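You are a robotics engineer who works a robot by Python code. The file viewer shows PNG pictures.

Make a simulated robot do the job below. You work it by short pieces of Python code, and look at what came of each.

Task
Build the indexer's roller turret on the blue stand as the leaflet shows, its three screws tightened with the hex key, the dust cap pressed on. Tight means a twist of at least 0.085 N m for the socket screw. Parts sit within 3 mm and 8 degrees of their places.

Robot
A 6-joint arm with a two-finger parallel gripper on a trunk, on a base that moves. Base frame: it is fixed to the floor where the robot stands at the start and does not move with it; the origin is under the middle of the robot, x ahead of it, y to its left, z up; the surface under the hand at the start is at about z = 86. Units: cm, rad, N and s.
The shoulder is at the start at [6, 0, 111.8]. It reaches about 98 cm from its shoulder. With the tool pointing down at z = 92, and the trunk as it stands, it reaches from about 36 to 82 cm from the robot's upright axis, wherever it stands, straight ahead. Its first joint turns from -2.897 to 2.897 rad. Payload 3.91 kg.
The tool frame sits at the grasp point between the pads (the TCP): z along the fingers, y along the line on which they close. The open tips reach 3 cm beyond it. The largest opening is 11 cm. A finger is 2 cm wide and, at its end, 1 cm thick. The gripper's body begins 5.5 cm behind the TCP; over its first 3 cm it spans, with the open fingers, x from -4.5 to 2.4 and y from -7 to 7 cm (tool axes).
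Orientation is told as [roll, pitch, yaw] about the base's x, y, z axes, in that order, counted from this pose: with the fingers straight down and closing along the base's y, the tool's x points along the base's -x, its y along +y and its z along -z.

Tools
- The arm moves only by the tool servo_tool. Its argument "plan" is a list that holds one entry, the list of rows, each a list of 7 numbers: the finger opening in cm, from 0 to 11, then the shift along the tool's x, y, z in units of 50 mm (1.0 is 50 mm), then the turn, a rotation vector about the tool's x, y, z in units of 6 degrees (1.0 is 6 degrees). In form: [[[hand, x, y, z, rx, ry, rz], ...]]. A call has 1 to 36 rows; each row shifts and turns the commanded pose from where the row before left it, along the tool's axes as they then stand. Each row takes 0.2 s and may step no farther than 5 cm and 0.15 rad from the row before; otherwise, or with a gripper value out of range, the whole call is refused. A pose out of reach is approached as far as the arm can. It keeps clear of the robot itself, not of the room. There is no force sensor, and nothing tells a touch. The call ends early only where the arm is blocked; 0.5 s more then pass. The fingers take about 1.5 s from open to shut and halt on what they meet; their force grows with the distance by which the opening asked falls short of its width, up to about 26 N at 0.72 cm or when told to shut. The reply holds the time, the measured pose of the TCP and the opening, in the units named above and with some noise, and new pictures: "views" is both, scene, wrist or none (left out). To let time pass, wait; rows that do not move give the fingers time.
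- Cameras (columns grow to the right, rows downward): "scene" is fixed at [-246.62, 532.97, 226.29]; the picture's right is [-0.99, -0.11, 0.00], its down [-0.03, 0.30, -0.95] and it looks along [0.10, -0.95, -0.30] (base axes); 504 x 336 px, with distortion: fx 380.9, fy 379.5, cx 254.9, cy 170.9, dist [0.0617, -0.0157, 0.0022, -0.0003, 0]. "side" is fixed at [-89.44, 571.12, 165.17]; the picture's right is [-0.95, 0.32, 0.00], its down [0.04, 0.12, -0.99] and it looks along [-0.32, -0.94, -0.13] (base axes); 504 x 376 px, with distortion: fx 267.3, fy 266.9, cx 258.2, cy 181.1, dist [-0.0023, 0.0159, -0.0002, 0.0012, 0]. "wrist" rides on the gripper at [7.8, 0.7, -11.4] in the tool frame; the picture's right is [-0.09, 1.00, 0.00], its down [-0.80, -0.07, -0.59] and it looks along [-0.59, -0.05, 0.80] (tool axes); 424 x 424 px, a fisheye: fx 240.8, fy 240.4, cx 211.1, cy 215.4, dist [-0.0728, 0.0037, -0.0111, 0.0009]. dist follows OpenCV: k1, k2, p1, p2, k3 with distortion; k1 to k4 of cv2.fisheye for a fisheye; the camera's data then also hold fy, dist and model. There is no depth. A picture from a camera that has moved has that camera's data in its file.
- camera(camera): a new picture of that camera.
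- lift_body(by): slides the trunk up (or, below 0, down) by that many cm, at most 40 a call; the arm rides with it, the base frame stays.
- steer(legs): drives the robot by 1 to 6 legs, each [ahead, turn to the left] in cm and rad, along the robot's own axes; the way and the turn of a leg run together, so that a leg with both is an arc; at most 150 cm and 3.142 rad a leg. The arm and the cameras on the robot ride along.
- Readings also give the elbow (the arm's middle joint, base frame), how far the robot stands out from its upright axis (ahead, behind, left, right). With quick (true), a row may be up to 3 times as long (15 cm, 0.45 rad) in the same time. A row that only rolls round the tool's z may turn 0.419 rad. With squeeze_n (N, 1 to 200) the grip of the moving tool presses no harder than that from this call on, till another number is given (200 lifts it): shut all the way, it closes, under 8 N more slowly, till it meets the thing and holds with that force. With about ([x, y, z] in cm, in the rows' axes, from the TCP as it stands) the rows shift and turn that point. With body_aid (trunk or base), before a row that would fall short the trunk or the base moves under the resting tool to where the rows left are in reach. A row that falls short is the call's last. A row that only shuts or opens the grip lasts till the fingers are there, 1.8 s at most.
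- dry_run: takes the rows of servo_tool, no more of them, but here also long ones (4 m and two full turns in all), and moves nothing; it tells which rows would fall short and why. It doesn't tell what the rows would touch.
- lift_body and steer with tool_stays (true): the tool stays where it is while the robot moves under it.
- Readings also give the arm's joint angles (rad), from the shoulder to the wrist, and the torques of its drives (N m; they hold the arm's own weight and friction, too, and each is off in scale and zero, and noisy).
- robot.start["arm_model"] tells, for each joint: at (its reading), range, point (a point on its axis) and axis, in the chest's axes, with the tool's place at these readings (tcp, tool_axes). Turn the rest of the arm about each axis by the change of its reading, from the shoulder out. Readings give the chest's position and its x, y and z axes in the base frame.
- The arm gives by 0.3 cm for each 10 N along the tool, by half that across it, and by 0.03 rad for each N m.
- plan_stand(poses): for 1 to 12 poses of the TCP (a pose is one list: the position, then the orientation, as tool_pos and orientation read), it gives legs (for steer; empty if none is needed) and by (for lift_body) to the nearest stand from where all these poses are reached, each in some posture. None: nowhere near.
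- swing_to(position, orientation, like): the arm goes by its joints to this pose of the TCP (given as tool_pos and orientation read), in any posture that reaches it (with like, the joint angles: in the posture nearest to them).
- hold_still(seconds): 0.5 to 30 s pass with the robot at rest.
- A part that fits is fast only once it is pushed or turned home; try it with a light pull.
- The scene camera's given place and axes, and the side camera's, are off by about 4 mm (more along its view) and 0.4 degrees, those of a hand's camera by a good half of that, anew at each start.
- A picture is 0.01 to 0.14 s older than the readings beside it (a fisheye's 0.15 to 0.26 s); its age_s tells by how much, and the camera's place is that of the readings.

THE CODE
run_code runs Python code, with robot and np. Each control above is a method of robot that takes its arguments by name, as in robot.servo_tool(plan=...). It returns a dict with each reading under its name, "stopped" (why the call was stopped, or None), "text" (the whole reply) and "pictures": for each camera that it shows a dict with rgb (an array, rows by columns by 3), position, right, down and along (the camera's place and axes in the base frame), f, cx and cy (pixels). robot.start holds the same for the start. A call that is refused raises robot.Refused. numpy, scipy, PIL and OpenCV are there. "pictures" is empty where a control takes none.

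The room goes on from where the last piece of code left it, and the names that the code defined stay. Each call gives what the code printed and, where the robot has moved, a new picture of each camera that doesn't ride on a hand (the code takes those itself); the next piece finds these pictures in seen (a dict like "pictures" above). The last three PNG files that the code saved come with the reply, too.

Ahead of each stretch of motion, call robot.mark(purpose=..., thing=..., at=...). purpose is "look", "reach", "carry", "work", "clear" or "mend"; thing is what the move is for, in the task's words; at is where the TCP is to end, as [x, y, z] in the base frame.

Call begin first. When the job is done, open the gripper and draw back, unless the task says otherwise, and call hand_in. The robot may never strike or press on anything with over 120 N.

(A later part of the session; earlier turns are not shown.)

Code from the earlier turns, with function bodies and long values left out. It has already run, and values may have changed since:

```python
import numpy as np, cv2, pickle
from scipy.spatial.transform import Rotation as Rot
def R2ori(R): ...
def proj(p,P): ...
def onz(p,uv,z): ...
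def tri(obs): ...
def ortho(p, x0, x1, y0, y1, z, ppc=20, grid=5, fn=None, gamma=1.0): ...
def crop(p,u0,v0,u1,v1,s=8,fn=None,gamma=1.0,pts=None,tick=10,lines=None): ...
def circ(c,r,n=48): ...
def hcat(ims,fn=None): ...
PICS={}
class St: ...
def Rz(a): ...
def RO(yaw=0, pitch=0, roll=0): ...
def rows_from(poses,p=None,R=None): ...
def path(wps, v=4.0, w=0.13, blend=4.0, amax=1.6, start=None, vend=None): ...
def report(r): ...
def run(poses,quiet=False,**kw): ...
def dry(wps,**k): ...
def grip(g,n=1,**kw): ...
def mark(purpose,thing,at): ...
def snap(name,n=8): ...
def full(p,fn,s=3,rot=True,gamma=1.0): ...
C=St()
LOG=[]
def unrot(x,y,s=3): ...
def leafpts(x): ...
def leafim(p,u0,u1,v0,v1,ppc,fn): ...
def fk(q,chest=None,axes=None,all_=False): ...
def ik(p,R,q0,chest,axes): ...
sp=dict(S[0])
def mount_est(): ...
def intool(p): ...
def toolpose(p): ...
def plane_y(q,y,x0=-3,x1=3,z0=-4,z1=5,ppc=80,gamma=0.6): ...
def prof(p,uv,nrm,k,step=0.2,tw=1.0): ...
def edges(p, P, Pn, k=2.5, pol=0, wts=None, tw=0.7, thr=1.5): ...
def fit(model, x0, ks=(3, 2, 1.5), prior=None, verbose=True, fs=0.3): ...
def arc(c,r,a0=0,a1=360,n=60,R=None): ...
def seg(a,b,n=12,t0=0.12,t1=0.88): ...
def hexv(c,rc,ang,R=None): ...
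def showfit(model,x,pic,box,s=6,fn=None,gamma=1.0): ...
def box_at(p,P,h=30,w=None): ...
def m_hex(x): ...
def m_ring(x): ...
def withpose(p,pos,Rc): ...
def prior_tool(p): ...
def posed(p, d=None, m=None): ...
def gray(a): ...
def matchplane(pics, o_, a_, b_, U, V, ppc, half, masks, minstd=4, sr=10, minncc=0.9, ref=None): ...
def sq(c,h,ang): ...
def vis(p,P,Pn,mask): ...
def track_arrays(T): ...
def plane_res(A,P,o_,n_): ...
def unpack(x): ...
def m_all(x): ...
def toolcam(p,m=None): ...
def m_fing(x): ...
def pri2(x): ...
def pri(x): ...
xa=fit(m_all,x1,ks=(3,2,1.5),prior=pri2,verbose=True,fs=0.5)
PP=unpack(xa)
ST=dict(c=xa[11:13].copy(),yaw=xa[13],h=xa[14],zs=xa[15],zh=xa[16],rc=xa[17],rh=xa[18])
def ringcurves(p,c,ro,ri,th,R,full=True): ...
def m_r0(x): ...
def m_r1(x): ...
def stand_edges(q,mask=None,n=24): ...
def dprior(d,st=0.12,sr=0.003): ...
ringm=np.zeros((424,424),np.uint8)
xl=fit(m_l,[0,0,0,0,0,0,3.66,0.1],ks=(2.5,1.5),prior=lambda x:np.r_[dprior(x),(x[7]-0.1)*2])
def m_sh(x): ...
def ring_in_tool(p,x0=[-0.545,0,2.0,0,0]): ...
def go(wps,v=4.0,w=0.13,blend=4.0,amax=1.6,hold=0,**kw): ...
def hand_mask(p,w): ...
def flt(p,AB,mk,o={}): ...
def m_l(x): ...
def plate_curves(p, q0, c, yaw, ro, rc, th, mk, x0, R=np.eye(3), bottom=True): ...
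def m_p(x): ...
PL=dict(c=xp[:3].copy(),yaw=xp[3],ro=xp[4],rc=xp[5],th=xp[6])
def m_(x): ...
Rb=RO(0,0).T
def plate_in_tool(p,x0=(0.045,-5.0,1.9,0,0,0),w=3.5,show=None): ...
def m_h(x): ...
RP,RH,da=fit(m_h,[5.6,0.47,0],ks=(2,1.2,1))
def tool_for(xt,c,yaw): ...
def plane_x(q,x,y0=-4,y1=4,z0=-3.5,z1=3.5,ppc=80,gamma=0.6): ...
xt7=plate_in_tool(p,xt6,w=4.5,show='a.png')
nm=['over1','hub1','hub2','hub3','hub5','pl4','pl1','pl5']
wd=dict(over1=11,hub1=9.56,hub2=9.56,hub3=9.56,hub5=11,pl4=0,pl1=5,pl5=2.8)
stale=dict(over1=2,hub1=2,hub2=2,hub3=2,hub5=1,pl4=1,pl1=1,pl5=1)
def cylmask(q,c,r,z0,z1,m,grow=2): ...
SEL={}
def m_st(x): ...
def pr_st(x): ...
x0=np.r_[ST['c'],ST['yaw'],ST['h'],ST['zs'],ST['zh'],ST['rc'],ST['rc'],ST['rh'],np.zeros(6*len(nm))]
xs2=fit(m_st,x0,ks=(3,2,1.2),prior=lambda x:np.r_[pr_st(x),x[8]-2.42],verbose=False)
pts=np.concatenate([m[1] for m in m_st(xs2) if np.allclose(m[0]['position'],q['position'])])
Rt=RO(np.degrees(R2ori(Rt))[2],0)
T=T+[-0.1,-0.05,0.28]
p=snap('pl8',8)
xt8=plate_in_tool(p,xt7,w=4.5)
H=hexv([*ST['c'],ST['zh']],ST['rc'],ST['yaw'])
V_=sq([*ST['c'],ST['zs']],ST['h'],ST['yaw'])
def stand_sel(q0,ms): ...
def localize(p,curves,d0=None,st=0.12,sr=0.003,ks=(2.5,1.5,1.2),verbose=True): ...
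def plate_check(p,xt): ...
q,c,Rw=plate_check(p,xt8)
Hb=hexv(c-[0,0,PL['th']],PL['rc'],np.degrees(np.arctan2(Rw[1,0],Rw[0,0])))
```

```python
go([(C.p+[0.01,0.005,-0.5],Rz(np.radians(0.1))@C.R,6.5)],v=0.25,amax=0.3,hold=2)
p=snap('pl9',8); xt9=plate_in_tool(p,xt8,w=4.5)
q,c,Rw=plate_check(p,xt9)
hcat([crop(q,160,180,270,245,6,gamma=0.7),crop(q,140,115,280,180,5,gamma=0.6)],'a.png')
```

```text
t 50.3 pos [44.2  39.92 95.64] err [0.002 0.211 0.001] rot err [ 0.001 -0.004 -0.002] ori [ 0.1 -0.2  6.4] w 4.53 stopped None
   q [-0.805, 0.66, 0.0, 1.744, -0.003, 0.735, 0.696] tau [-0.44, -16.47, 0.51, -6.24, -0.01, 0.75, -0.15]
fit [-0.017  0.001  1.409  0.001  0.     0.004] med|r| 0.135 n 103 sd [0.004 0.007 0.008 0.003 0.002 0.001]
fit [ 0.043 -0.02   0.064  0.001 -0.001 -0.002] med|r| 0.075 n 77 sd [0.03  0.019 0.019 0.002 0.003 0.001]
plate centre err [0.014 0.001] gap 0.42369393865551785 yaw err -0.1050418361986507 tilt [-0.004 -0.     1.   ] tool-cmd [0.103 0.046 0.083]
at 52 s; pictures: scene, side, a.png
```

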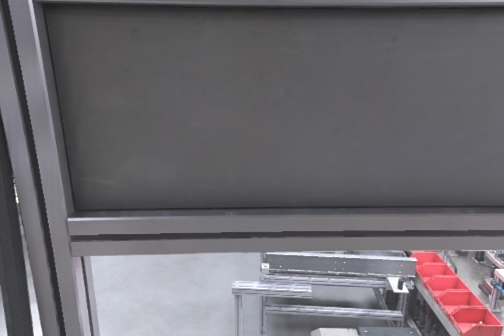

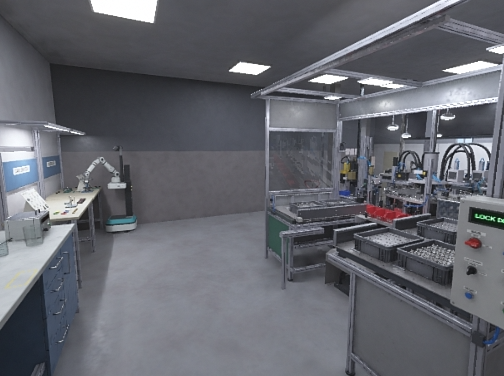

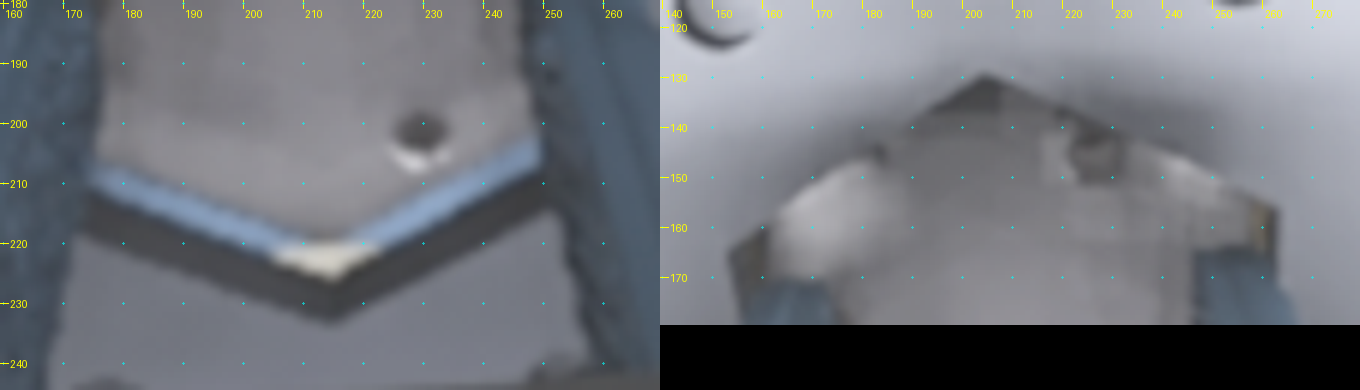

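```python
TIP=2.83
mark('work','dark plate with hex bore',C.p+[0,0,0.3])
p0_=C.p.copy()
run([(p0_+[0,0,0.15],C.R,5.3),(p0_+[0,0,0.3],C.R,5.3),(p0_+[0,0,0.33],C.R,4.85),(p0_+[0,0,0.33],C.R,4.45),(p0_+[0,0,0.33],C.R,4.45),(p0_+[0,0,0.33],C.R,4.45)])
p=snap('pl10',8)
crop(p,90,40,330,260,5,'a.png',gamma=0.8)
```

```text
t 53.7 pos [44.2  39.87 95.64] err [ 0.002  0.161 -0.329] rot err [-0.     0.002 -0.003] ori [0.  0.1 6.4] w 4.42 stopped None
   q [-0.805, 0.661, 0.0, 1.744, 0.002, 0.738, 0.691] tau [-1.27, -20.2, 0.66, -11.47, -0.02, -0.05, -0.09]
at 54 s; pictures: scene, side, a.png
```

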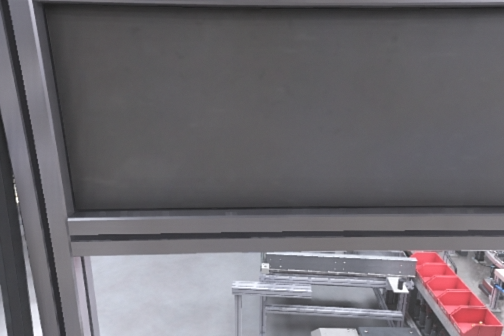

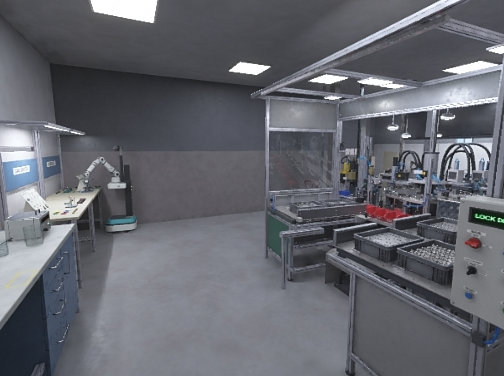

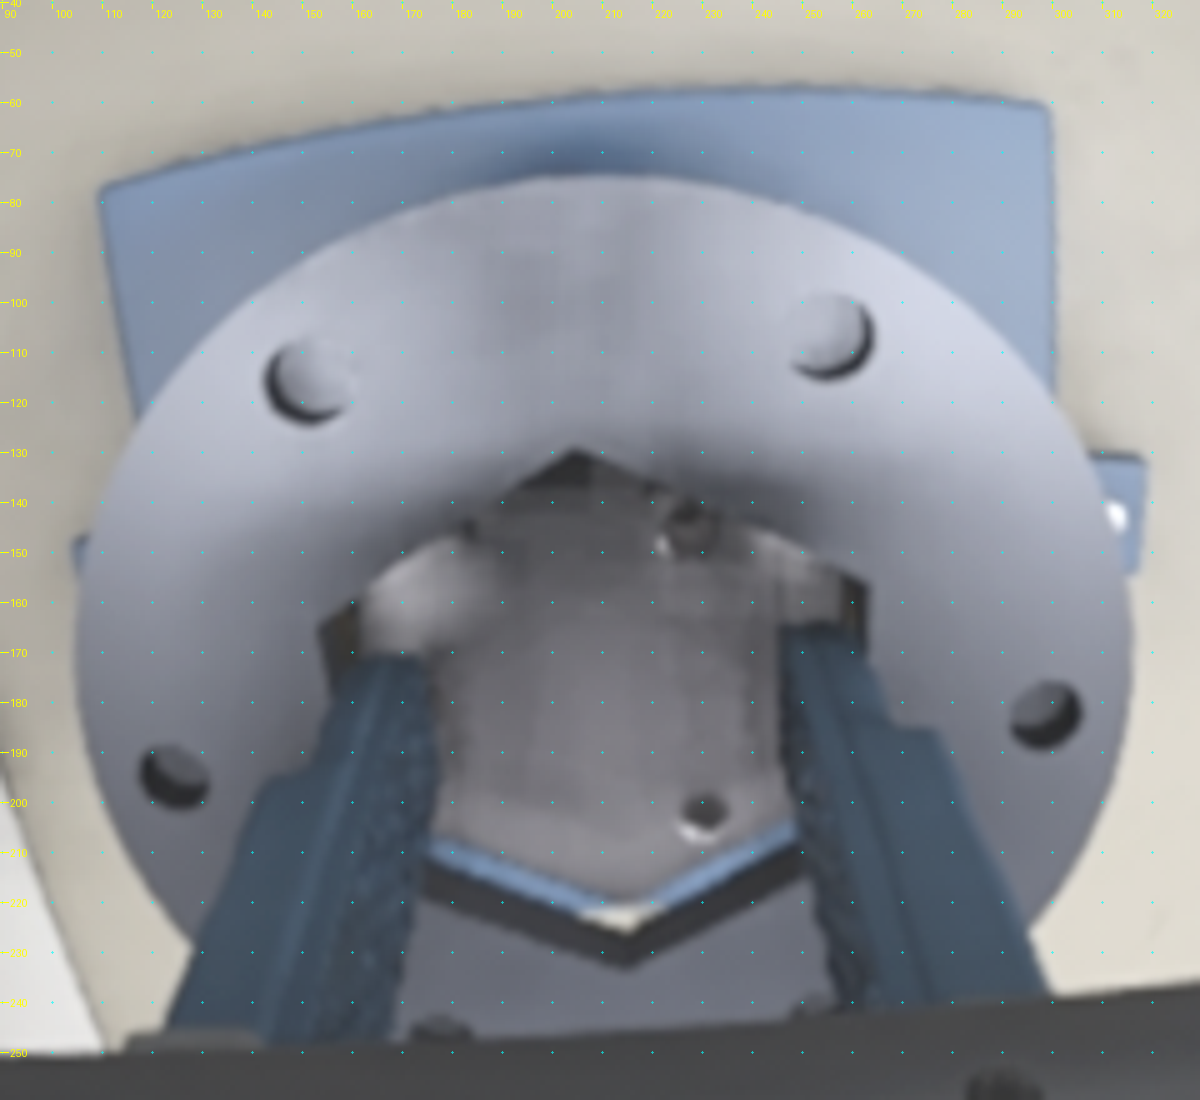

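```python
grip(4.1,3)
p=snap('pl11',8)
crop(p,90,40,330,260,5,'a.png',gamma=0.8)
```

```text
t 54.4 pos [44.43 39.75 95.83] err [ 0.232  0.041 -0.139] rot err [-0.     0.002 -0.003] ori [0.  0.1 6.4] w 4.02 stopped None
   q [-0.805, 0.658, 0.0, 1.74, 0.002, 0.744, 0.691] tau [-1.0, -17.5, 0.68, -7.89, -0.04, 0.2, -0.09]
at 54 s; pictures: scene, side, a.png
```

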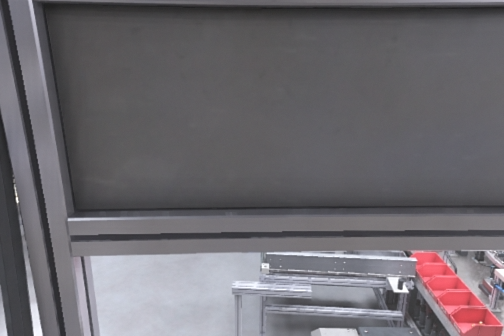

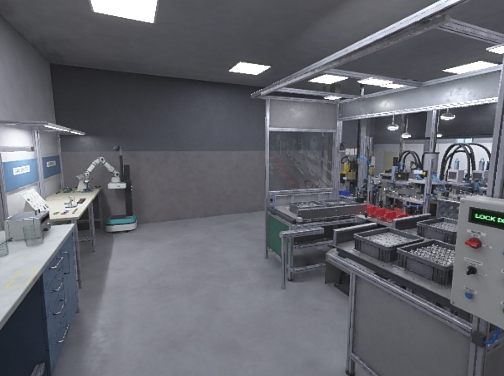

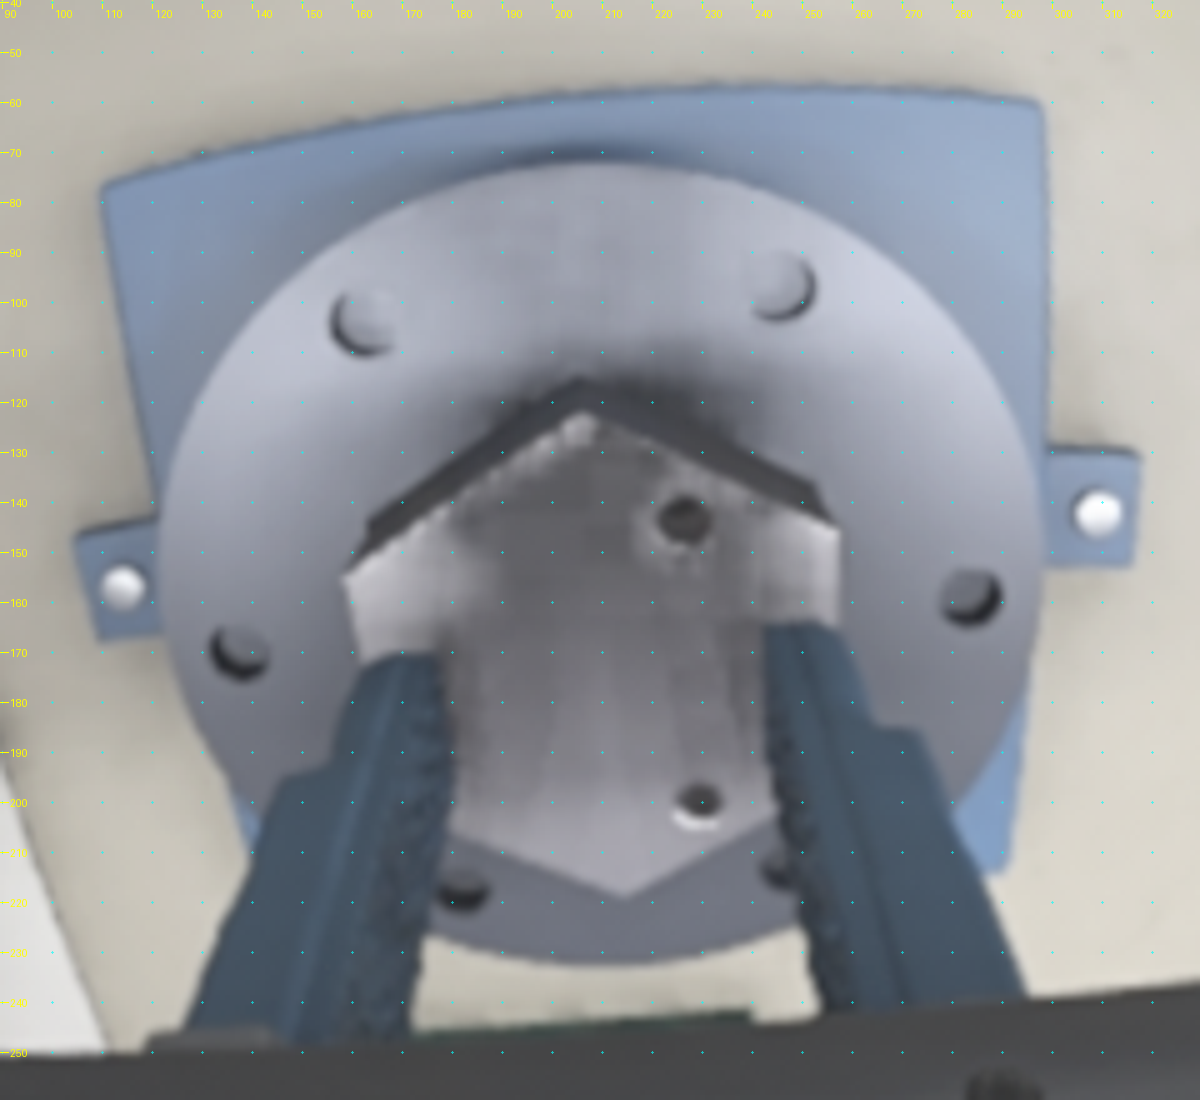

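```python
def plate_world(p,z0,w,extra_mask=None,show=None):
    q0=posed(p); hm_=hand_mask(p,w)
    if extra_mask is not None: hm_&=extra_mask
    ms=cylmask(q0,ST['c'],PL['ro'],z0-1,z0,hm_); q=localize(p,stand_sel(q0,ms))
    mh=cylmask(q,ST['c'],3.7,z0,ST['zh'],hm_)
    c0=np.r_[ST['c'],z0]; loc=[]
    A,B=arc([0,0,0],PL['ro'],0,360,72); cam=q['position']; f=((cam-A-c0)*A).sum(1)/PL['ro']/np.linalg.norm(cam-A-c0,axis=1)
    ok=vis(q,A+c0,None,mh)&((f<0.03)|(f>0.22)); loc.append((A[ok],B[ok],{}))
    for a_ in range(6):
        t=np.radians(ST['yaw']+30+60*a_); A,B=arc(RP*np.array([np.cos(t),np.sin(t),0]),RH,0,360,16)
        if vis(q,A+c0,None,mh).all(): loc.append((A,B,dict(thr=3)))
    def m(x):
        R=Rot.from_rotvec(x[3:6]).as_matrix(); return [(q,A@R.T+x[:3],B@R.T+x[:3],o_) for A,B,o_ in loc]
    x=fit(m,np.r_[c0,0,0,0],ks=(4,2,1.2))
    if show: crop(q,90,40,330,260,5,show,pts=np.concatenate([m_[1] for m_ in m(x)]),gamma=0.8)
    return x,q
p=PICS['pl11']; q=posed(p)
for z in [90.8,91.3,91.8,92.3]: print(z,proj(q,np.r_[ST['c'],z]+RP*np.array([np.cos(np.radians(96.2)),np.sin(np.radians(96.2)),0])))
x,q=plate_world(p,91.6,4.1,show='a.png')
q4=posed(PICS['pl4'],xs2[39:45])
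xr=fit(lambda x:[(q4,*arc(x[:3],4.78,70,250,40),{}),(q4,*arc(x[:3],3.8,100,230,30),{})],[44.3,39.76,90.0],ks=(4,2,1.2))
```

```text
90.8 [284.049 159.362]
91.3 [285.823 162.004]
91.8 [287.674 164.787]
92.3 [289.606 167.718]
fit [ 0.048  0.03   0.007  0.    -0.    -0.001] med|r| 0.054 n 58 sd [0.026 0.036 0.022 0.003 0.003 0.001]
fit [44.283 39.726 90.937 -0.007  0.006 -0.002] med|r| 0.111 n 109 sd [0.005 0.006 0.011 0.003 0.002 0.001]
fit [44.2   39.825 89.937] med|r| 0.194 n 68 sd [0.01  0.019 0.063]
at 54 s; pictures: a.png
```

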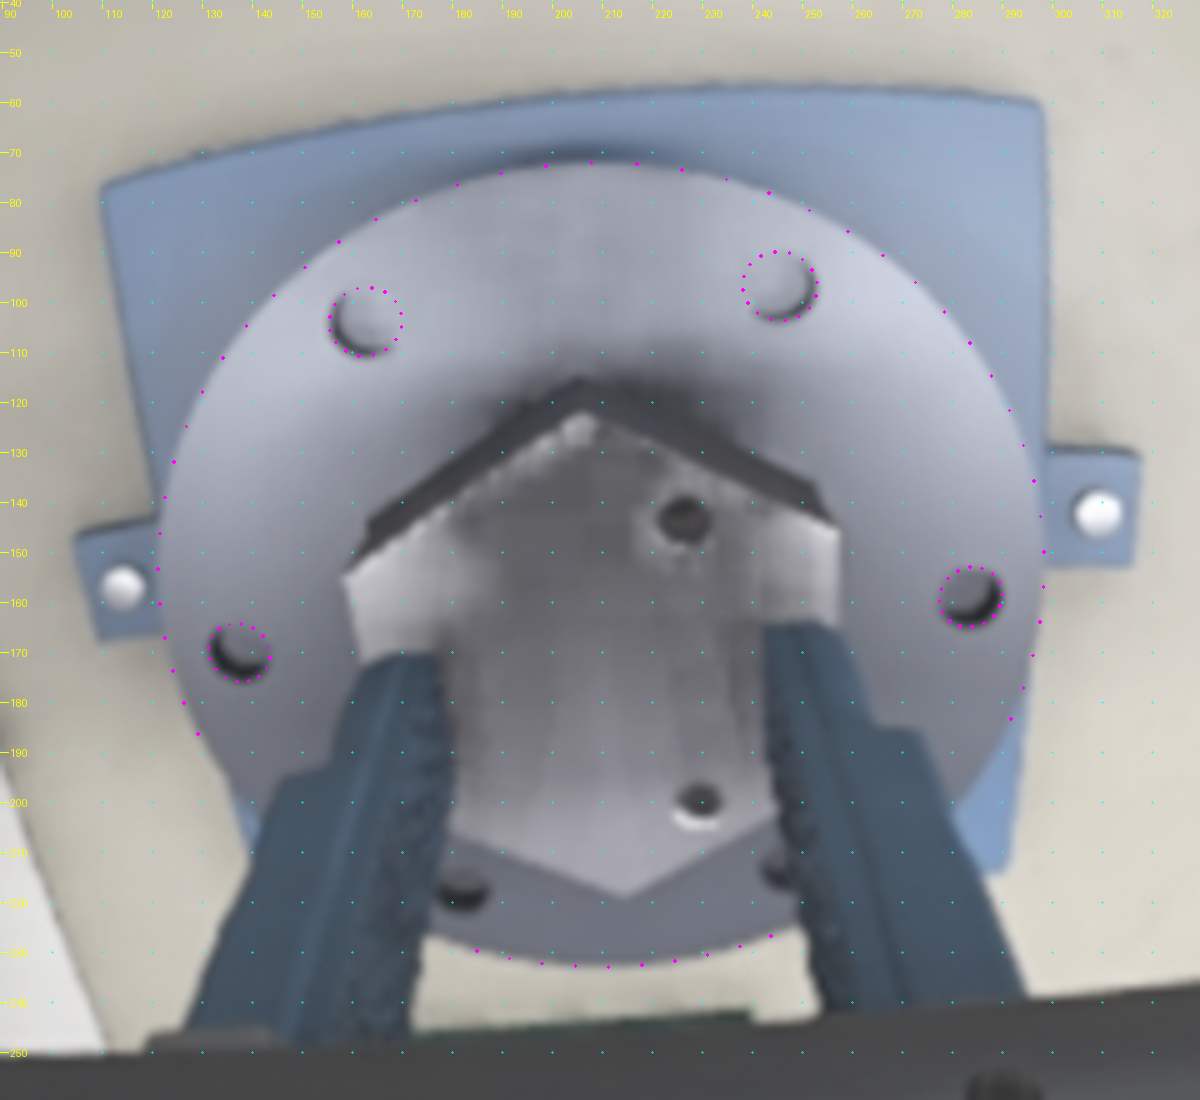

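```python
PL.update(cw=np.array([44.29,39.735,90.94]))
a1=ortho(posed(PICS['s0']),-30,60,-60,40,0,ppc=7,grid=10,gamma=0.7)
a2=ortho(posed(PICS['ring1']),-30,60,-60,40,0,ppc=7,grid=10,gamma=0.7)
hcat([a1,a2],'a.png')
a1=ortho(posed(PICS['s0']),-30,60,-60,40,25,ppc=7,grid=10,gamma=0.7)
a2=ortho(posed(PICS['ring1']),-30,60,-60,40,25,ppc=7,grid=10,gamma=0.7)
hcat([a1,a2],'b.png')
crop(sp,85,190,150,250,16,'c.png',gamma=0.7)
for X in [[26,0,0],[-26,0,0],[0,26,0],[0,26,25],[0,-35,0],[-60,-40,0]]: print(X,proj(sp,np.array(X,float)))
def pose(P,yaw=0,pitch=0): return [float(v) for v in P]+[float(v) for v in R2ori(RO(yaw,pitch))]
print(robot.plan_stand(poses=[pose([86.8,45.3,90]),pose([37.3,-14.8,90]),pose([40.5,-8.3,90]),pose([39.8,36.5,95]),pose([85,0,92]),pose([75.5,-15,90])])['text'])
```

```text
[26, 0, 0] [108.486 231.588]
[-26, 0, 0] [137.596 228.95 ]
[0, 26, 0] [121.149 234.306]
[0, 26, 25] [120.273 221.468]
[0, -35, 0] [125.856 225.336]
[-60, -40, 0] [156.387 222.131]
legs: [[0.0, 0.464], [33.54, 0.0], [0.0, -0.464]]
by: -20.0
at 54 s; pictures: scene, side, a.png, b.png, c.png
```

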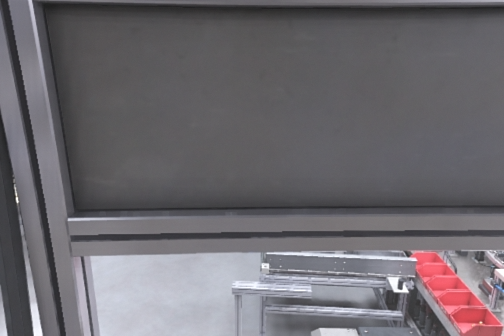

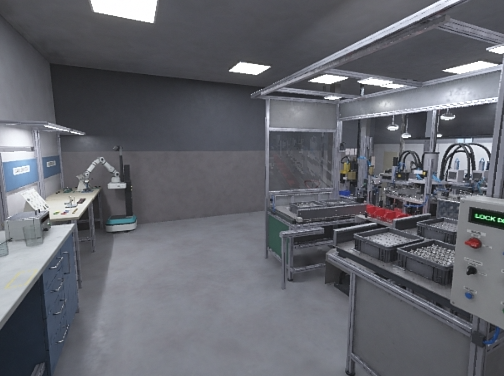

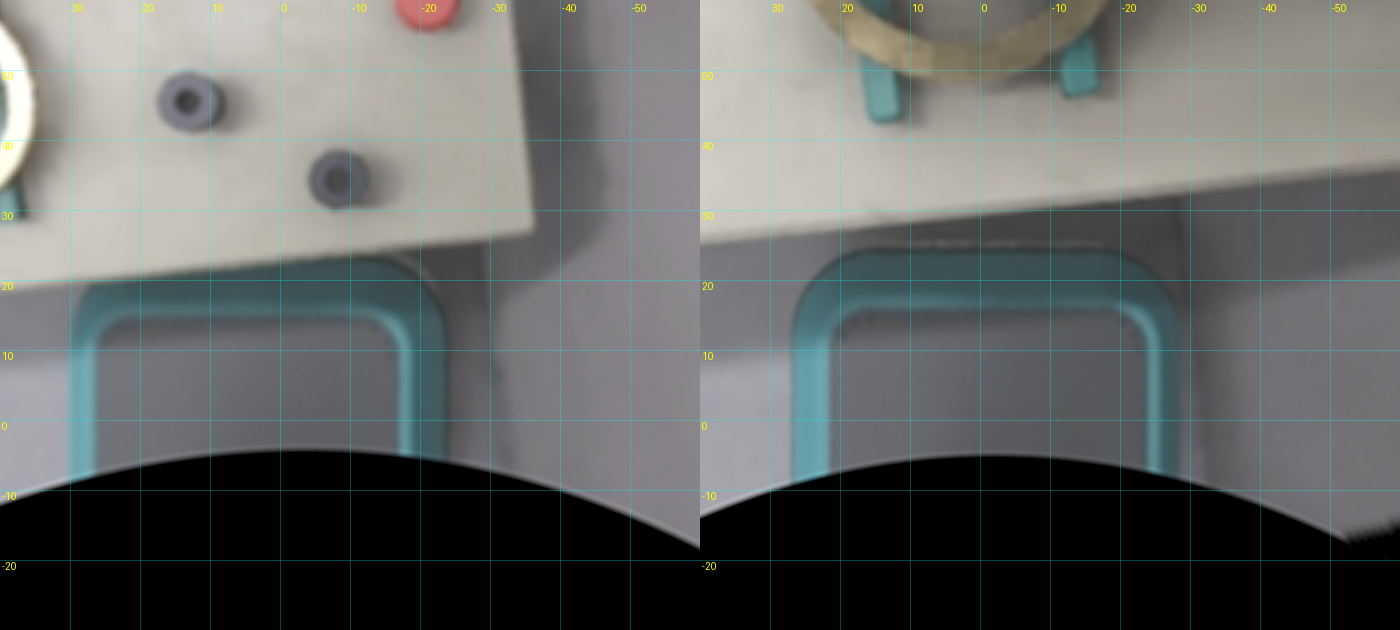

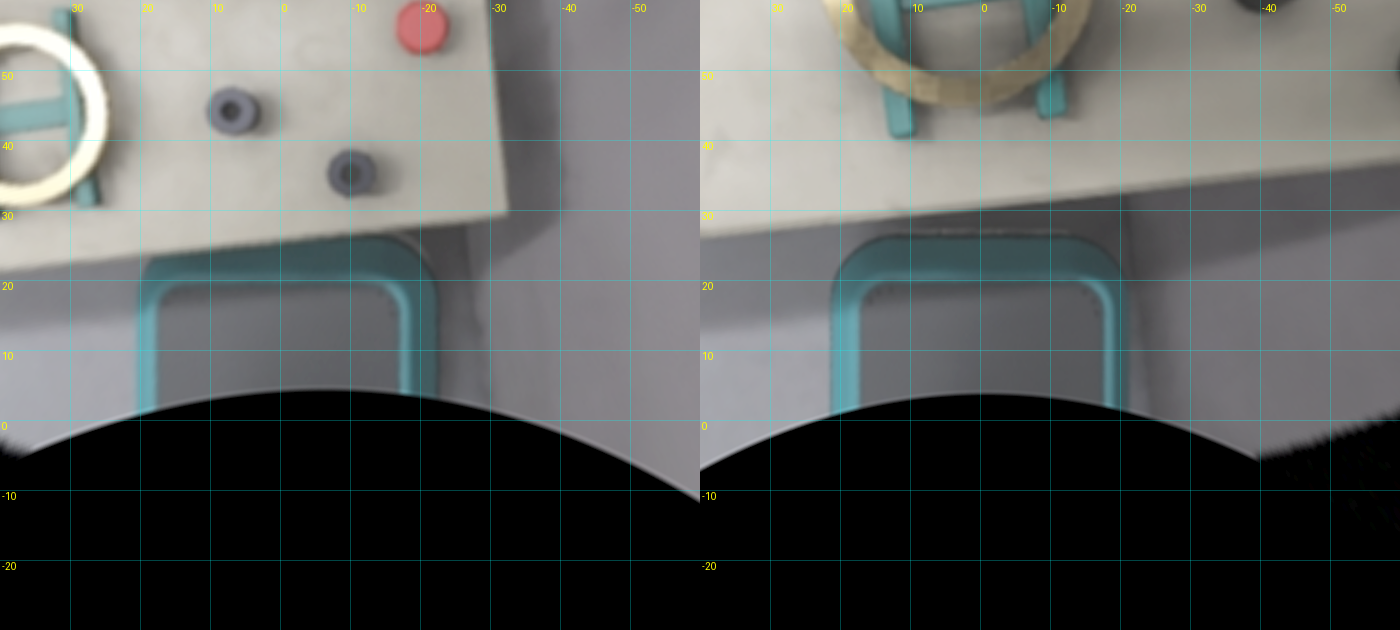

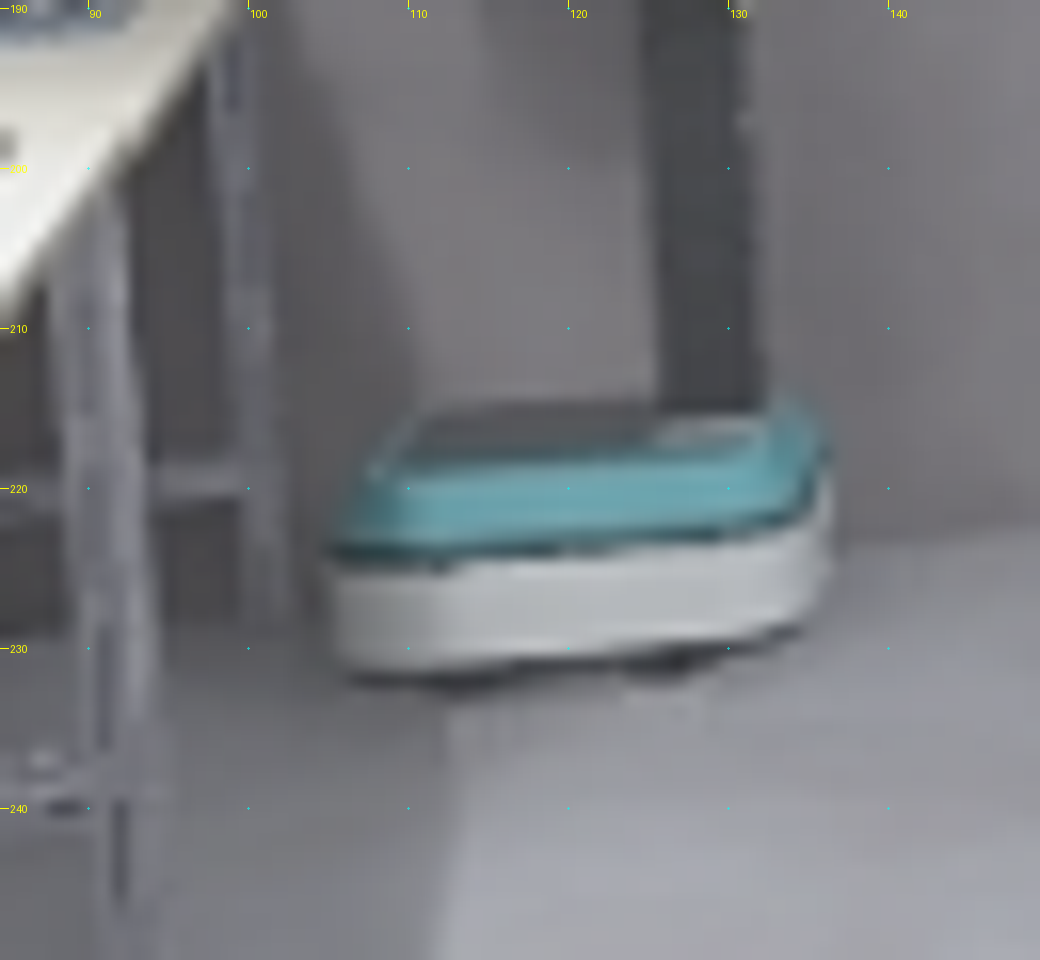

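```python
mark('clear','dark plate with hex bore',C.p+[0,0,6.3])
r=robot.lift_body(by=6.3); C.p=C.p+[0,0,6.3]; report(r); print(r['text'])
mark('reach','pins in the rack',[78,39,93])
r=robot.steer(legs=[[-20,0],[32.2,0.714]],tool_stays=True); report(r); print(r['text'])
```

```text
t 55.7 pos [ 44.33  39.89 102.11] err [ 0.132  0.181 -0.159] rot err [-0.     0.002 -0.003] ori [0.  0.1 6.4] w 4.02 stopped None
   q [-0.805, 0.658, 0.0, 1.742, 0.002, 0.742, 0.691] tau [-0.86, -18.28, 0.26, -8.2, 0.01, 0.27, -0.06]
time: 55.7
tool_pos: [44.33, 39.89, 102.11]
orientation: [0.0, 0.002, 0.111]
gripper_width: 4.02
joint angles: [-0.805, 0.658, 0.0, 1.742, 0.002, 0.742, 0.691]
joint torques: [-0.86, -18.28, 0.26, -8.2, 0.01, 0.27, -0.06]
elbow: [25.21, 19.8, 147.44]
trunk travel left (down, up): [-60.6, 0.4]
robot x, y, heading: [0.16, -0.13, -0.002]
stands out: [50.3, 26.0, 45.8, 26.3]
chest position: [-0.1, 0.05, 117.9]
chest axes: [[1.0, 0.0, -0.0002], [0.0, 1.0, -0.0001], [0.0002, 0.0001, 1.0]]
t 66.7 pos [ 43.92  39.51 102.06] err [-0.278 -0.199 -0.209] rot err [0.002 0.    0.005] ori [0.1 0.  6.8] w 4.02 stopped None
   q [-0.035, 0.386, 0.0, 2.269, -0.002, 0.487, 0.63] tau [-0.77, -12.38, 0.45, -6.17, 0.0, 0.09, -0.03]
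time: 66.7
tool_pos: [43.92, 39.51, 102.06]
orientation: [0.002, 0.0, 0.119]
gripper_width: 4.02
joint angles: [-0.035, 0.386, 0.0, 2.269, -0.002, 0.487, 0.63]
joint torques: [-0.77, -12.38, 0.45, -6.17, 0.0, 0.09, -0.03]
elbow: [28.37, 25.78, 153.63]
trunk travel left (down, up): [-60.5, 0.5]
robot x, y, heading: [10.95, 8.89, 0.717]
stands out: [50.3, 26.0, 26.3, 26.3]
chest position: [10.54, 9.02, 118.03]
chest axes: [[0.7568, 0.6537, 0.0002], [-0.6537, 0.7568, 0.0001], [-0.0001, -0.0002, 1.0]]
at 67 s; pictures: scene, side
```

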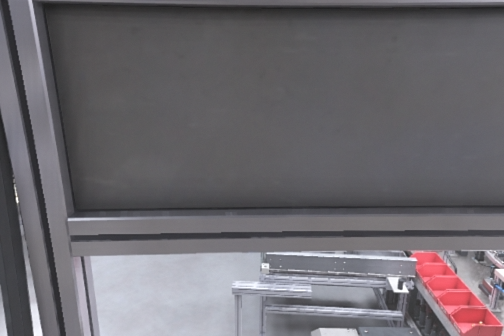

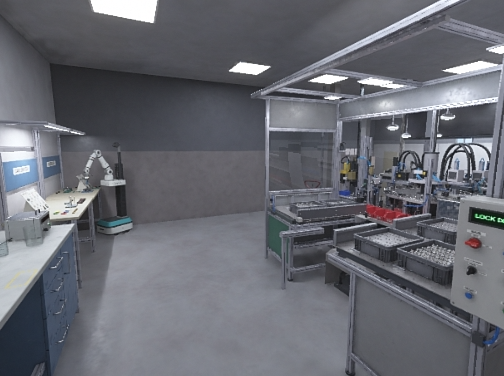

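```python
C.p=C.mp+[-0.08,-0.05,0.08]; C.R=C.mR.copy()
p=snap('b1',10); print(toolpose(p)[0],C.mp,fk(LOG[-1]['q'],LOG[-1]['chest'],LOG[-1]['axes'])[0])
x,q=plate_world(p,90.94,4.1,show='a.png'); print(q['tp'],np.degrees(R2ori(q['tR'])),np.degrees(R2ori(C.R)))
CH=LOG[-1]['chest']; AX=LOG[-1]['axes']; QN=LOG[-1]['q']
LT=np.array([[62.0,27.85,112.6],[65.05,-14.55,112.6]])
def segdist(a0,a1,b0,b1):
    A=a0+(a1-a0)*np.linspace(0,1,40)[:,None]; B=b0+(b1-b0)*np.linspace(0,1,60)[:,None]
    return np.linalg.norm(A[:,None]-B[None],axis=2).min()
def armclear(P,R):
    q_,e,m=ik(np.array(P,float),R,QN,CH,AX); _,_,pts=fk(q_,CH,AX,True)
    cam=np.array(P)+R@[7.2,0.7,-11.2]
    return dict(q=q_.round(2),err=round(e,3),margin=round(m,2),fore=round(min(segdist(pts[3],pts[5],*LT),segdist(pts[4],pts[5],*LT)),1),cam=round(segdist(cam,cam+[0,0,14],*LT),1))
for P,R in [([78.3,39,92],RO(6)),([78.3,19,92],RO(6)),([74.3,20,90],RO(6)),([76.5,11,90],RO(6)),([75.5,-15,90],RO(6)),([85,0,92],RO(6)),([86.8,35,90],RO(6)),([86.8,45.3,90],RO(25,10)),([40.5,-8.3,90],RO(-30,0)),([37.3,-14.8,90],RO(-30,0))]:
    print(P,armclear(P,R))
```

```text
[ 43.951  39.568 102.309] [ 43.92  39.51 102.06] [ 43.836  39.567 102.243]
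fit [-0.007  0.159  0.02   0.001 -0.001 -0.   ] med|r| 0.071 n 68 sd [0.041 0.056 0.025 0.003 0.003 0.001]
fit [44.288 39.7   91.045  0.002  0.017 -0.003] med|r| 0.102 n 128 sd [0.006 0.007 0.021 0.005 0.004 0.001]
[ 43.881  39.659 102.182] [ 0.083 -0.065  6.737] [0.115 0.    6.818]
[78.3, 39, 92] {'q': array([ 0.32,  1.1 ,  0.  ,  1.16, -0.  ,  0.89,  0.29]), 'err': np.float64(0.0), 'margin': np.float64(0.96), 'fore': np.float64(11.3), 'cam': np.float64(14.3)}
[78.3, 19, 92] {'q': array([ 0.62,  0.99,  0.  ,  1.4 , -0.  ,  0.75, -0.01]), 'err': np.float64(0.0), 'margin': np.float64(1.07), 'fore': np.float64(10.2), 'cam': np.float64(8.4)}
[74.3, 20, 90] {'q': array([ 0.59,  0.95,  0.  ,  1.56, -0.  ,  0.63,  0.01]), 'err': np.float64(0.0), 'margin': np.float64(1.01), 'fore': np.float64(7.3), 'cam': np.float64(4.5)}
[76.5, 11, 90] {'q': array([ 0.74,  0.98,  0.  ,  1.48, -0.  ,  0.67, -0.14]), 'err': np.float64(0.0), 'margin': np.float64(1.08), 'fore': np.float64(8.0), 'cam': np.float64(6.0)}
[75.5, -15, 90] {'q': array([ 1.15,  1.09,  0.  ,  1.24, -0.  ,  0.81, -0.54]), 'err': np.float64(0.0), 'margin': np.float64(0.97), 'fore': np.float64(5.3), 'cam': np.float64(3.3)}
[85, 0, 92] {'q': array([ 0.9 ,  1.17,  0.  ,  0.99, -0.  ,  0.98, -0.29]), 'err': np.float64(0.0), 'margin': np.float64(0.89), 'fore': np.float64(10.1), 'cam': np.float64(13.7)}
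[86.8, 35, 90] {'q': array([ 0.41,  1.36,  0.  ,  0.65, -0.  ,  1.13,  0.19]), 'err': np.float64(0.0), 'margin': np.float64(0.61), 'fore': np.float64(6.5), 'cam': np.float64(18.9)}
[86.8, 45.3, 90] {'q': array([ 0.29,  1.37,  0.  ,  0.63,  0.  ,  0.96, -0.01]), 'err': np.float64(0.0), 'margin': np.float64(0.6), 'fore': np.float64(8.4), 'cam': np.float64(21.7)}
[40.5, -8.3, 90] {'q': array([ 1.41,  0.66,  0.  ,  2.43, -0.  ,  0.05, -0.17]), 'err': np.float64(0.0), 'margin': np.float64(0.13), 'fore': np.float64(24.1), 'cam': np.float64(29.6)}
[37.3, -14.8, 90] {'q': array([ 1.61,  0.67,  0.  ,  2.36, -0.  ,  0.1 , -0.37]), 'err': np.float64(0.0), 'margin': np.float64(0.2), 'fore': np.float64(27.8), 'cam': np.float64(33.3)}
at 67 s; pictures: a.png
```

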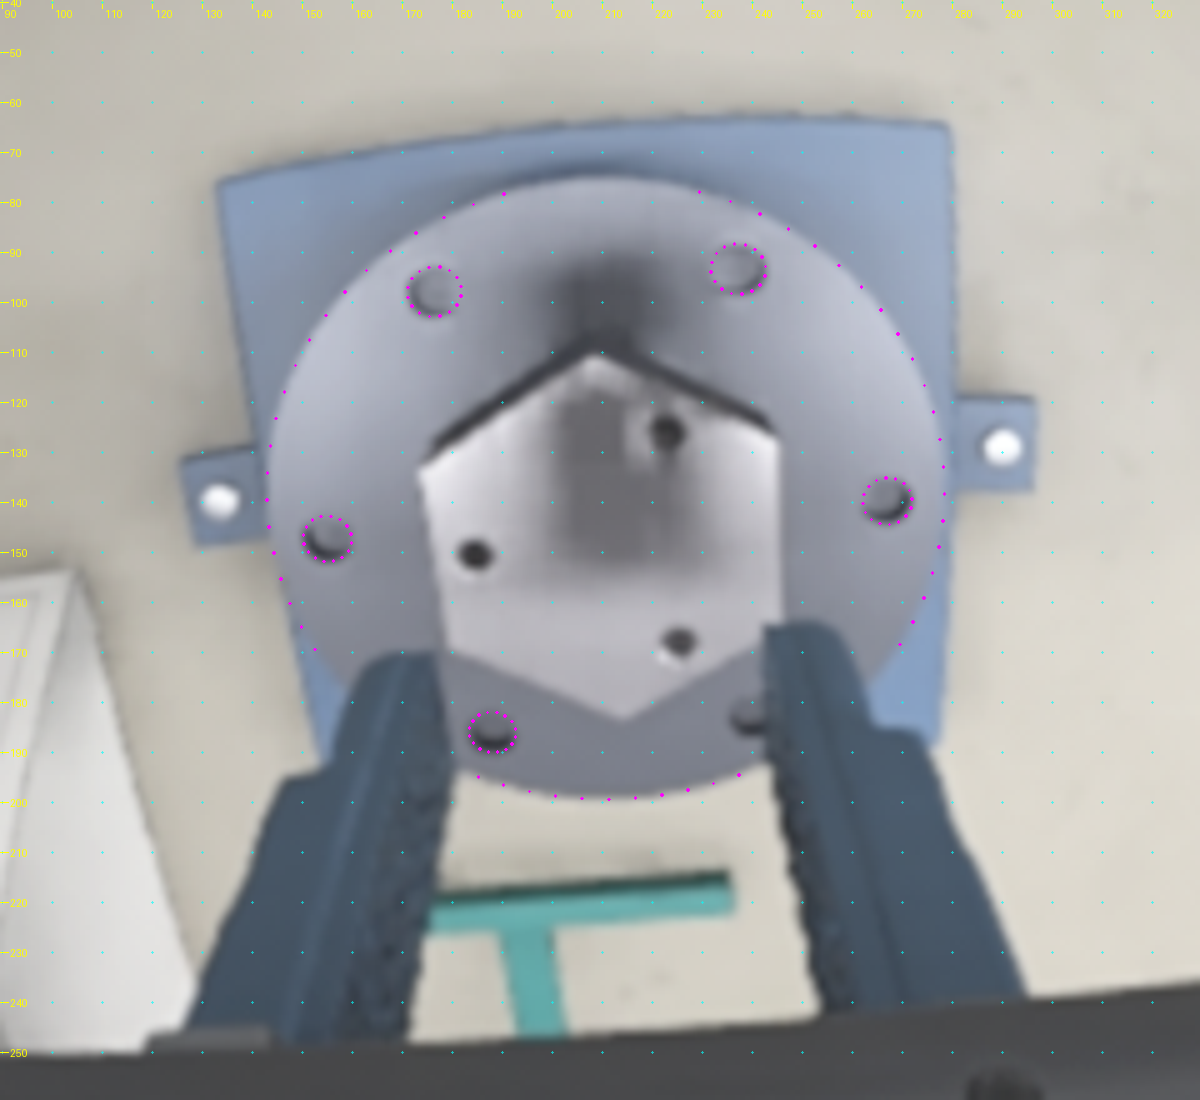

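```python
qo=posed(PICS['over1'],xs2[9:15])
print(onz(qo,np.array([(183,213),(166.5,213.7),(149.5,214),(133.7,214.5)]),87.5))
print(onz(qo,np.array([(182.7,219.8),(165,221),(148,221),(132,221)]),90))
print(onz(qo,np.array([(181,200.5),(162.7,201),(145.3,202)]),88))
LB=np.array([[46.95,26.8,86.3],[50.0,-15.5,86.3]])
def leafdist(X):
    o_=LB[0]; a_=LB[1]-LB[0]; b_=LT[0]-LB[0]; X=np.atleast_2d(X)
    s=np.clip((X-o_)@a_/(a_@a_),0,1); t=np.clip((X-o_)@b_/(b_@b_),0,1)
    return np.linalg.norm(X-(o_+s[:,None]*a_+t[:,None]*b_),axis=1)
def check(poses,show=True):
    q_=LOG[-1]['q'].copy(); worst={}
    for P,R,g in poses:
        q_,e,m=ik(np.array(P,float),R,q_,CH,AX); _,_,pts=fk(q_,CH,AX,True)
        L=lambda a_,b_:a_+(b_-a_)*np.linspace(0,1,25)[:,None]
        body=np.array([[x,y,z] for x in (-4.5,2.4) for y in (-7,-3.5,0,3.5,7) for z in (-5.5,-8.5,-11)])@R.T+P
        cam=(np.array([[7.2,0.7,-11.2],[8.5,0.7,-13],[4,0.7,-14]])@R.T+P)
        fing=np.array([[x,s_*(g/2+1),z] for x in(-1,1) for s_ in(-1,1) for z in (3,0,-3)])@R.T+P
        wall=lambda X:((X[:,1]+31.3-0.108*X[:,0])*0.994).min()
        v=dict(fore=min(leafdist(L(pts[3],pts[5])).min(),leafdist(L(pts[4],pts[5])).min())-4,wrist=leafdist(L(pts[5],P+R@[0,0,-9])).min()-4.5,body=leafdist(body).min(),cam=leafdist(cam).min()-2.5,fing=leafdist(fing).min(),
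               wall=min(wall(body),wall(cam)-2.5,wall(pts[3:])-5),limit=m,reach=-e)
        for k in v: worst[k]=min(worst.get(k,1e9),v[k])
    if show: print({k:round(float(v),2) for k,v in worst.items()})
    return worst
Y6=RO(6,0)
wp=[([76,36,101],Y6,2.4)]
check(path(wp))
mark('reach','pin 1',[78,39,92])
go(wp,hold=2)
p=snap('rk1',10); full(p,'a.png'); ortho(posed(p),68,92,10,50,87.5,ppc=30,grid=2,fn='b.png')
```

```text
[[77.872 39.655 87.5  ]
 [78.078 35.769 87.5  ]
 [78.149 31.652 87.5  ]
 [78.291 27.645 87.5  ]]
[[77.46  39.764 90.   ]
 [77.845 35.719 90.   ]
 [77.843 31.741 90.   ]
 [77.847 27.837 90.   ]]
[[73.475 39.541 88.   ]
 [73.566 35.499 88.   ]
 [73.792 31.492 88.   ]]
{'fore': 9.47, 'wrist': 5.16, 'body': 2.55, 'cam': 6.23, 'fing': 8.08, 'wall': 45.71, 'limit': 0.31, 'reach': -0.0}
t 69.6 pos [ 75.88  36.07 100.94] err [-0.12  0.07 -0.06] rot err [-0.     0.001 -0.004] ori [0.  0.1 5.8] w 2.44 stopped None
   q [0.349, 0.878, 0.0, 1.332, 0.002, 0.932, 0.262] tau [-1.25, -21.75, 0.23, -8.9, 0.0, 0.07, -0.08]
at 70 s; pictures: scene, side, a.png, b.png
```

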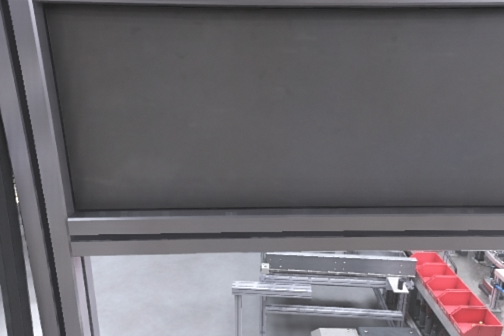

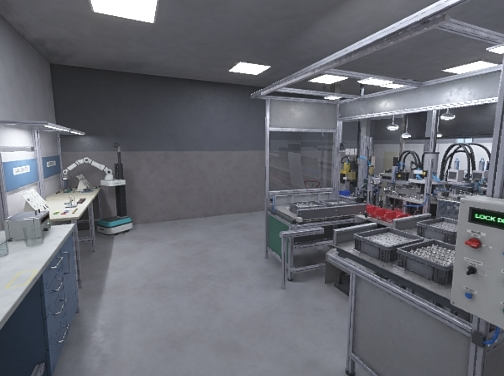

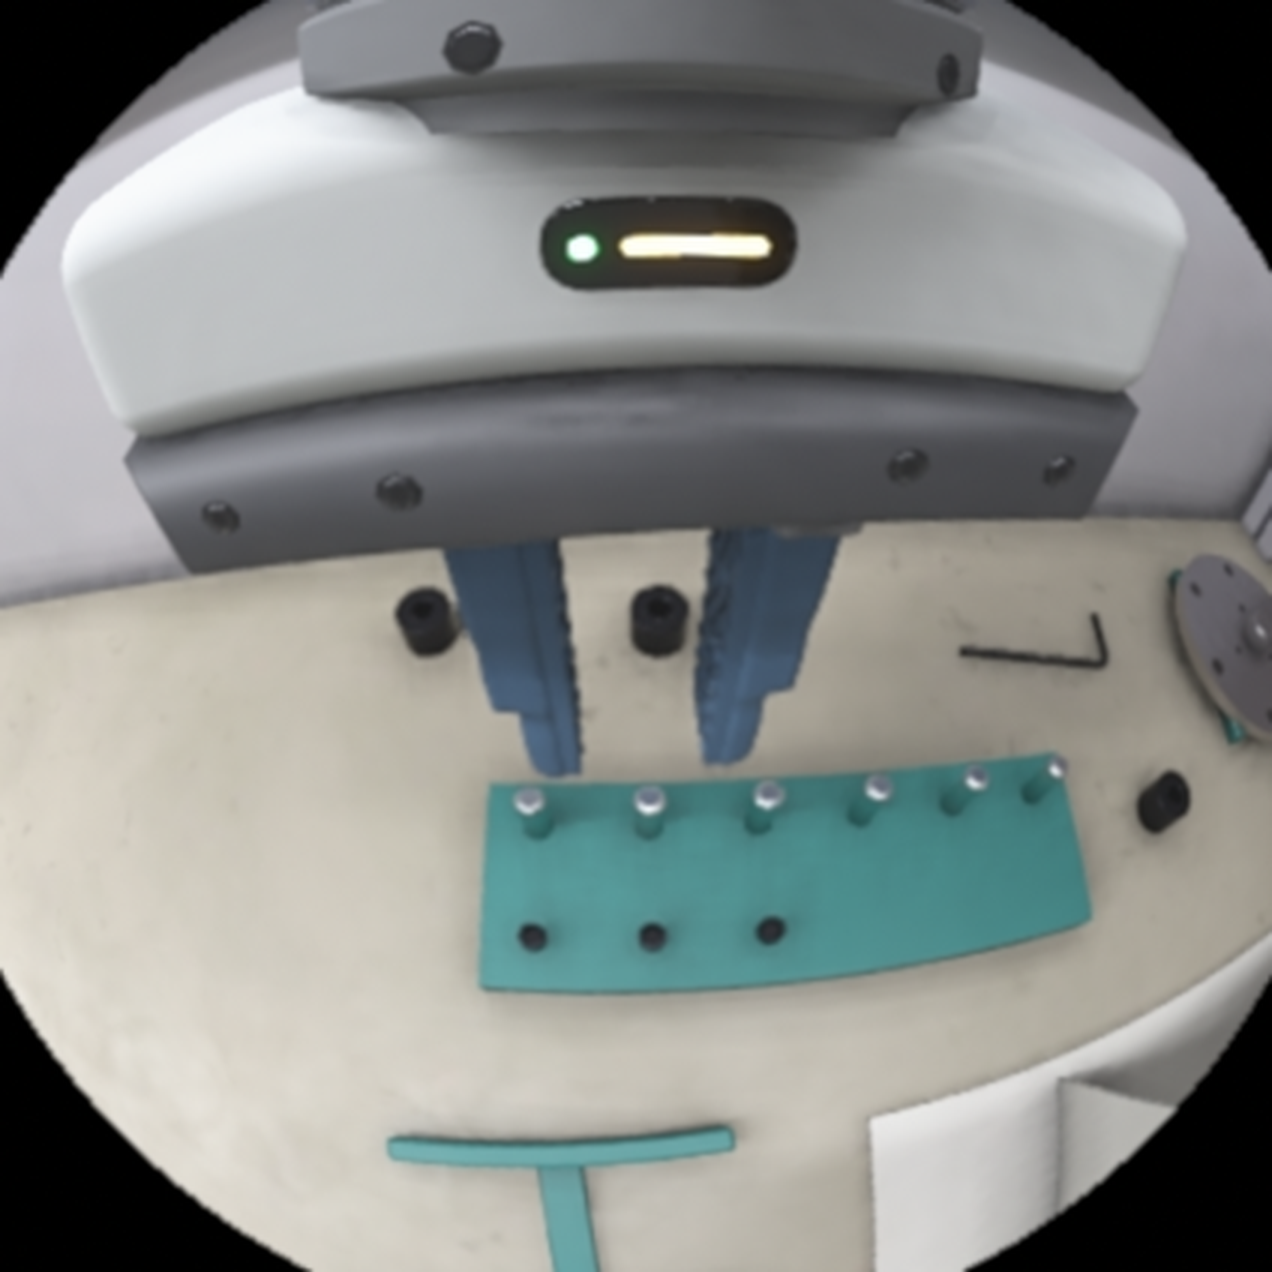

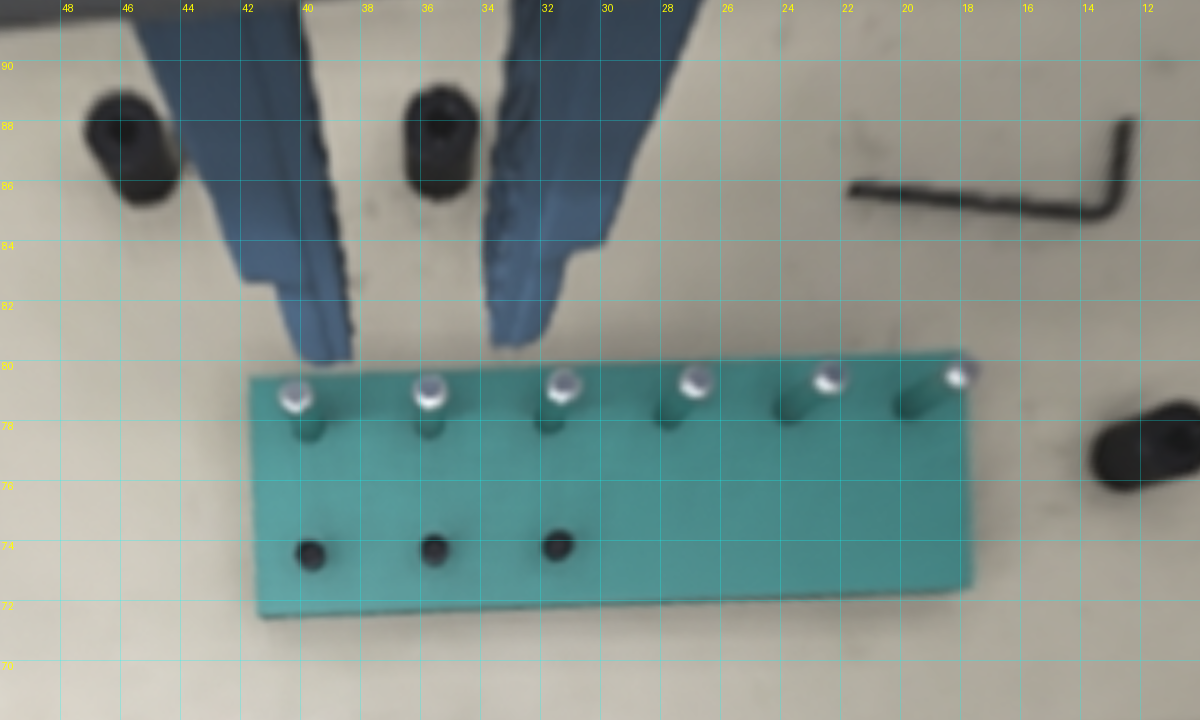

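```python
p=PICS['rk1']; q=posed(p)
tops=[unrot(529,801),unrot(650,800),unrot(769,795),unrot(879,788),unrot(976,777),unrot(1056,767)]
for t,t2 in zip(tops,[(182.7,219.8),(165,221),(148,221),(132,221)]): print(tri([(q,t),(qo,t2)]))
def rectv(c,hx,hy,ang):
    return np.array(c)+np.array([[hx,hy,0],[-hx,hy,0],[-hx,-hy,0],[hx,-hy,0],[hx,hy,0]])@Rz(np.radians(ang)).T
G_=dict(wts=(-1,0.5,0.5))
def m_rk(x):
    V=rectv(x[:3],x[4],x[5],x[3]); q1=posed(PICS['over1'],xs2[9:15]+x[6:12])
    return [(q,*seg(V[0],V[1],12),G_),(q,*seg(V[2],V[3],12,.1,.7),G_),(q,*seg(V[3],V[0],24,.1,.97),G_),(q,*seg(V[1],V[2],24,.03,.97),G_),(q1,*seg(V[0],V[1],12),G_),(q1,*seg(V[3],V[0],14,.62,.97),G_),(q1,*seg(V[1],V[2],14,.03,.5),dict(pol=0,wts=(0,1,0)))]
xk=fit(m_rk,np.r_[75.85,29.6,87.5,2.3,4,12,np.zeros(6)],prior=lambda x:np.r_[dprior(x[6:12],0.05,0.002),(x[5]-12)*3,(x[4]-4)*3])
crop(q,55,80,275,185,6,'a.png',gamma=0.8,pts=np.concatenate([m[1] for m in m_rk(xk)[:4]]))
crop(q,150,135,260,170,12,'b.png',gamma=0.8)
```

```text
(array([77.9  , 39.744, 89.622]), [[-0.32, -0.19], [0.15, 0.08]])
(array([77.969, 35.688, 89.886]), [[0.03, 0.01], [-0.01, -0.0]])
(array([78.225, 31.618, 89.653]), [[-0.01, -0.0], [0.0, 0.0]])
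(array([78.405, 27.563, 89.501]), [[0.34, -0.01], [-0.15, 0.02]])
fit [75.865 29.649 87.542  2.192  3.993 11.931 -0.005 -0.014  0.009 -0.001 -0.001 -0.   ] med|r| 0.087 n 120 sd [0.043 0.04  0.15  0.057 0.024 0.073 0.05  0.05  0.051 0.002 0.002 0.002]
at 70 s; pictures: a.png, b.png
```

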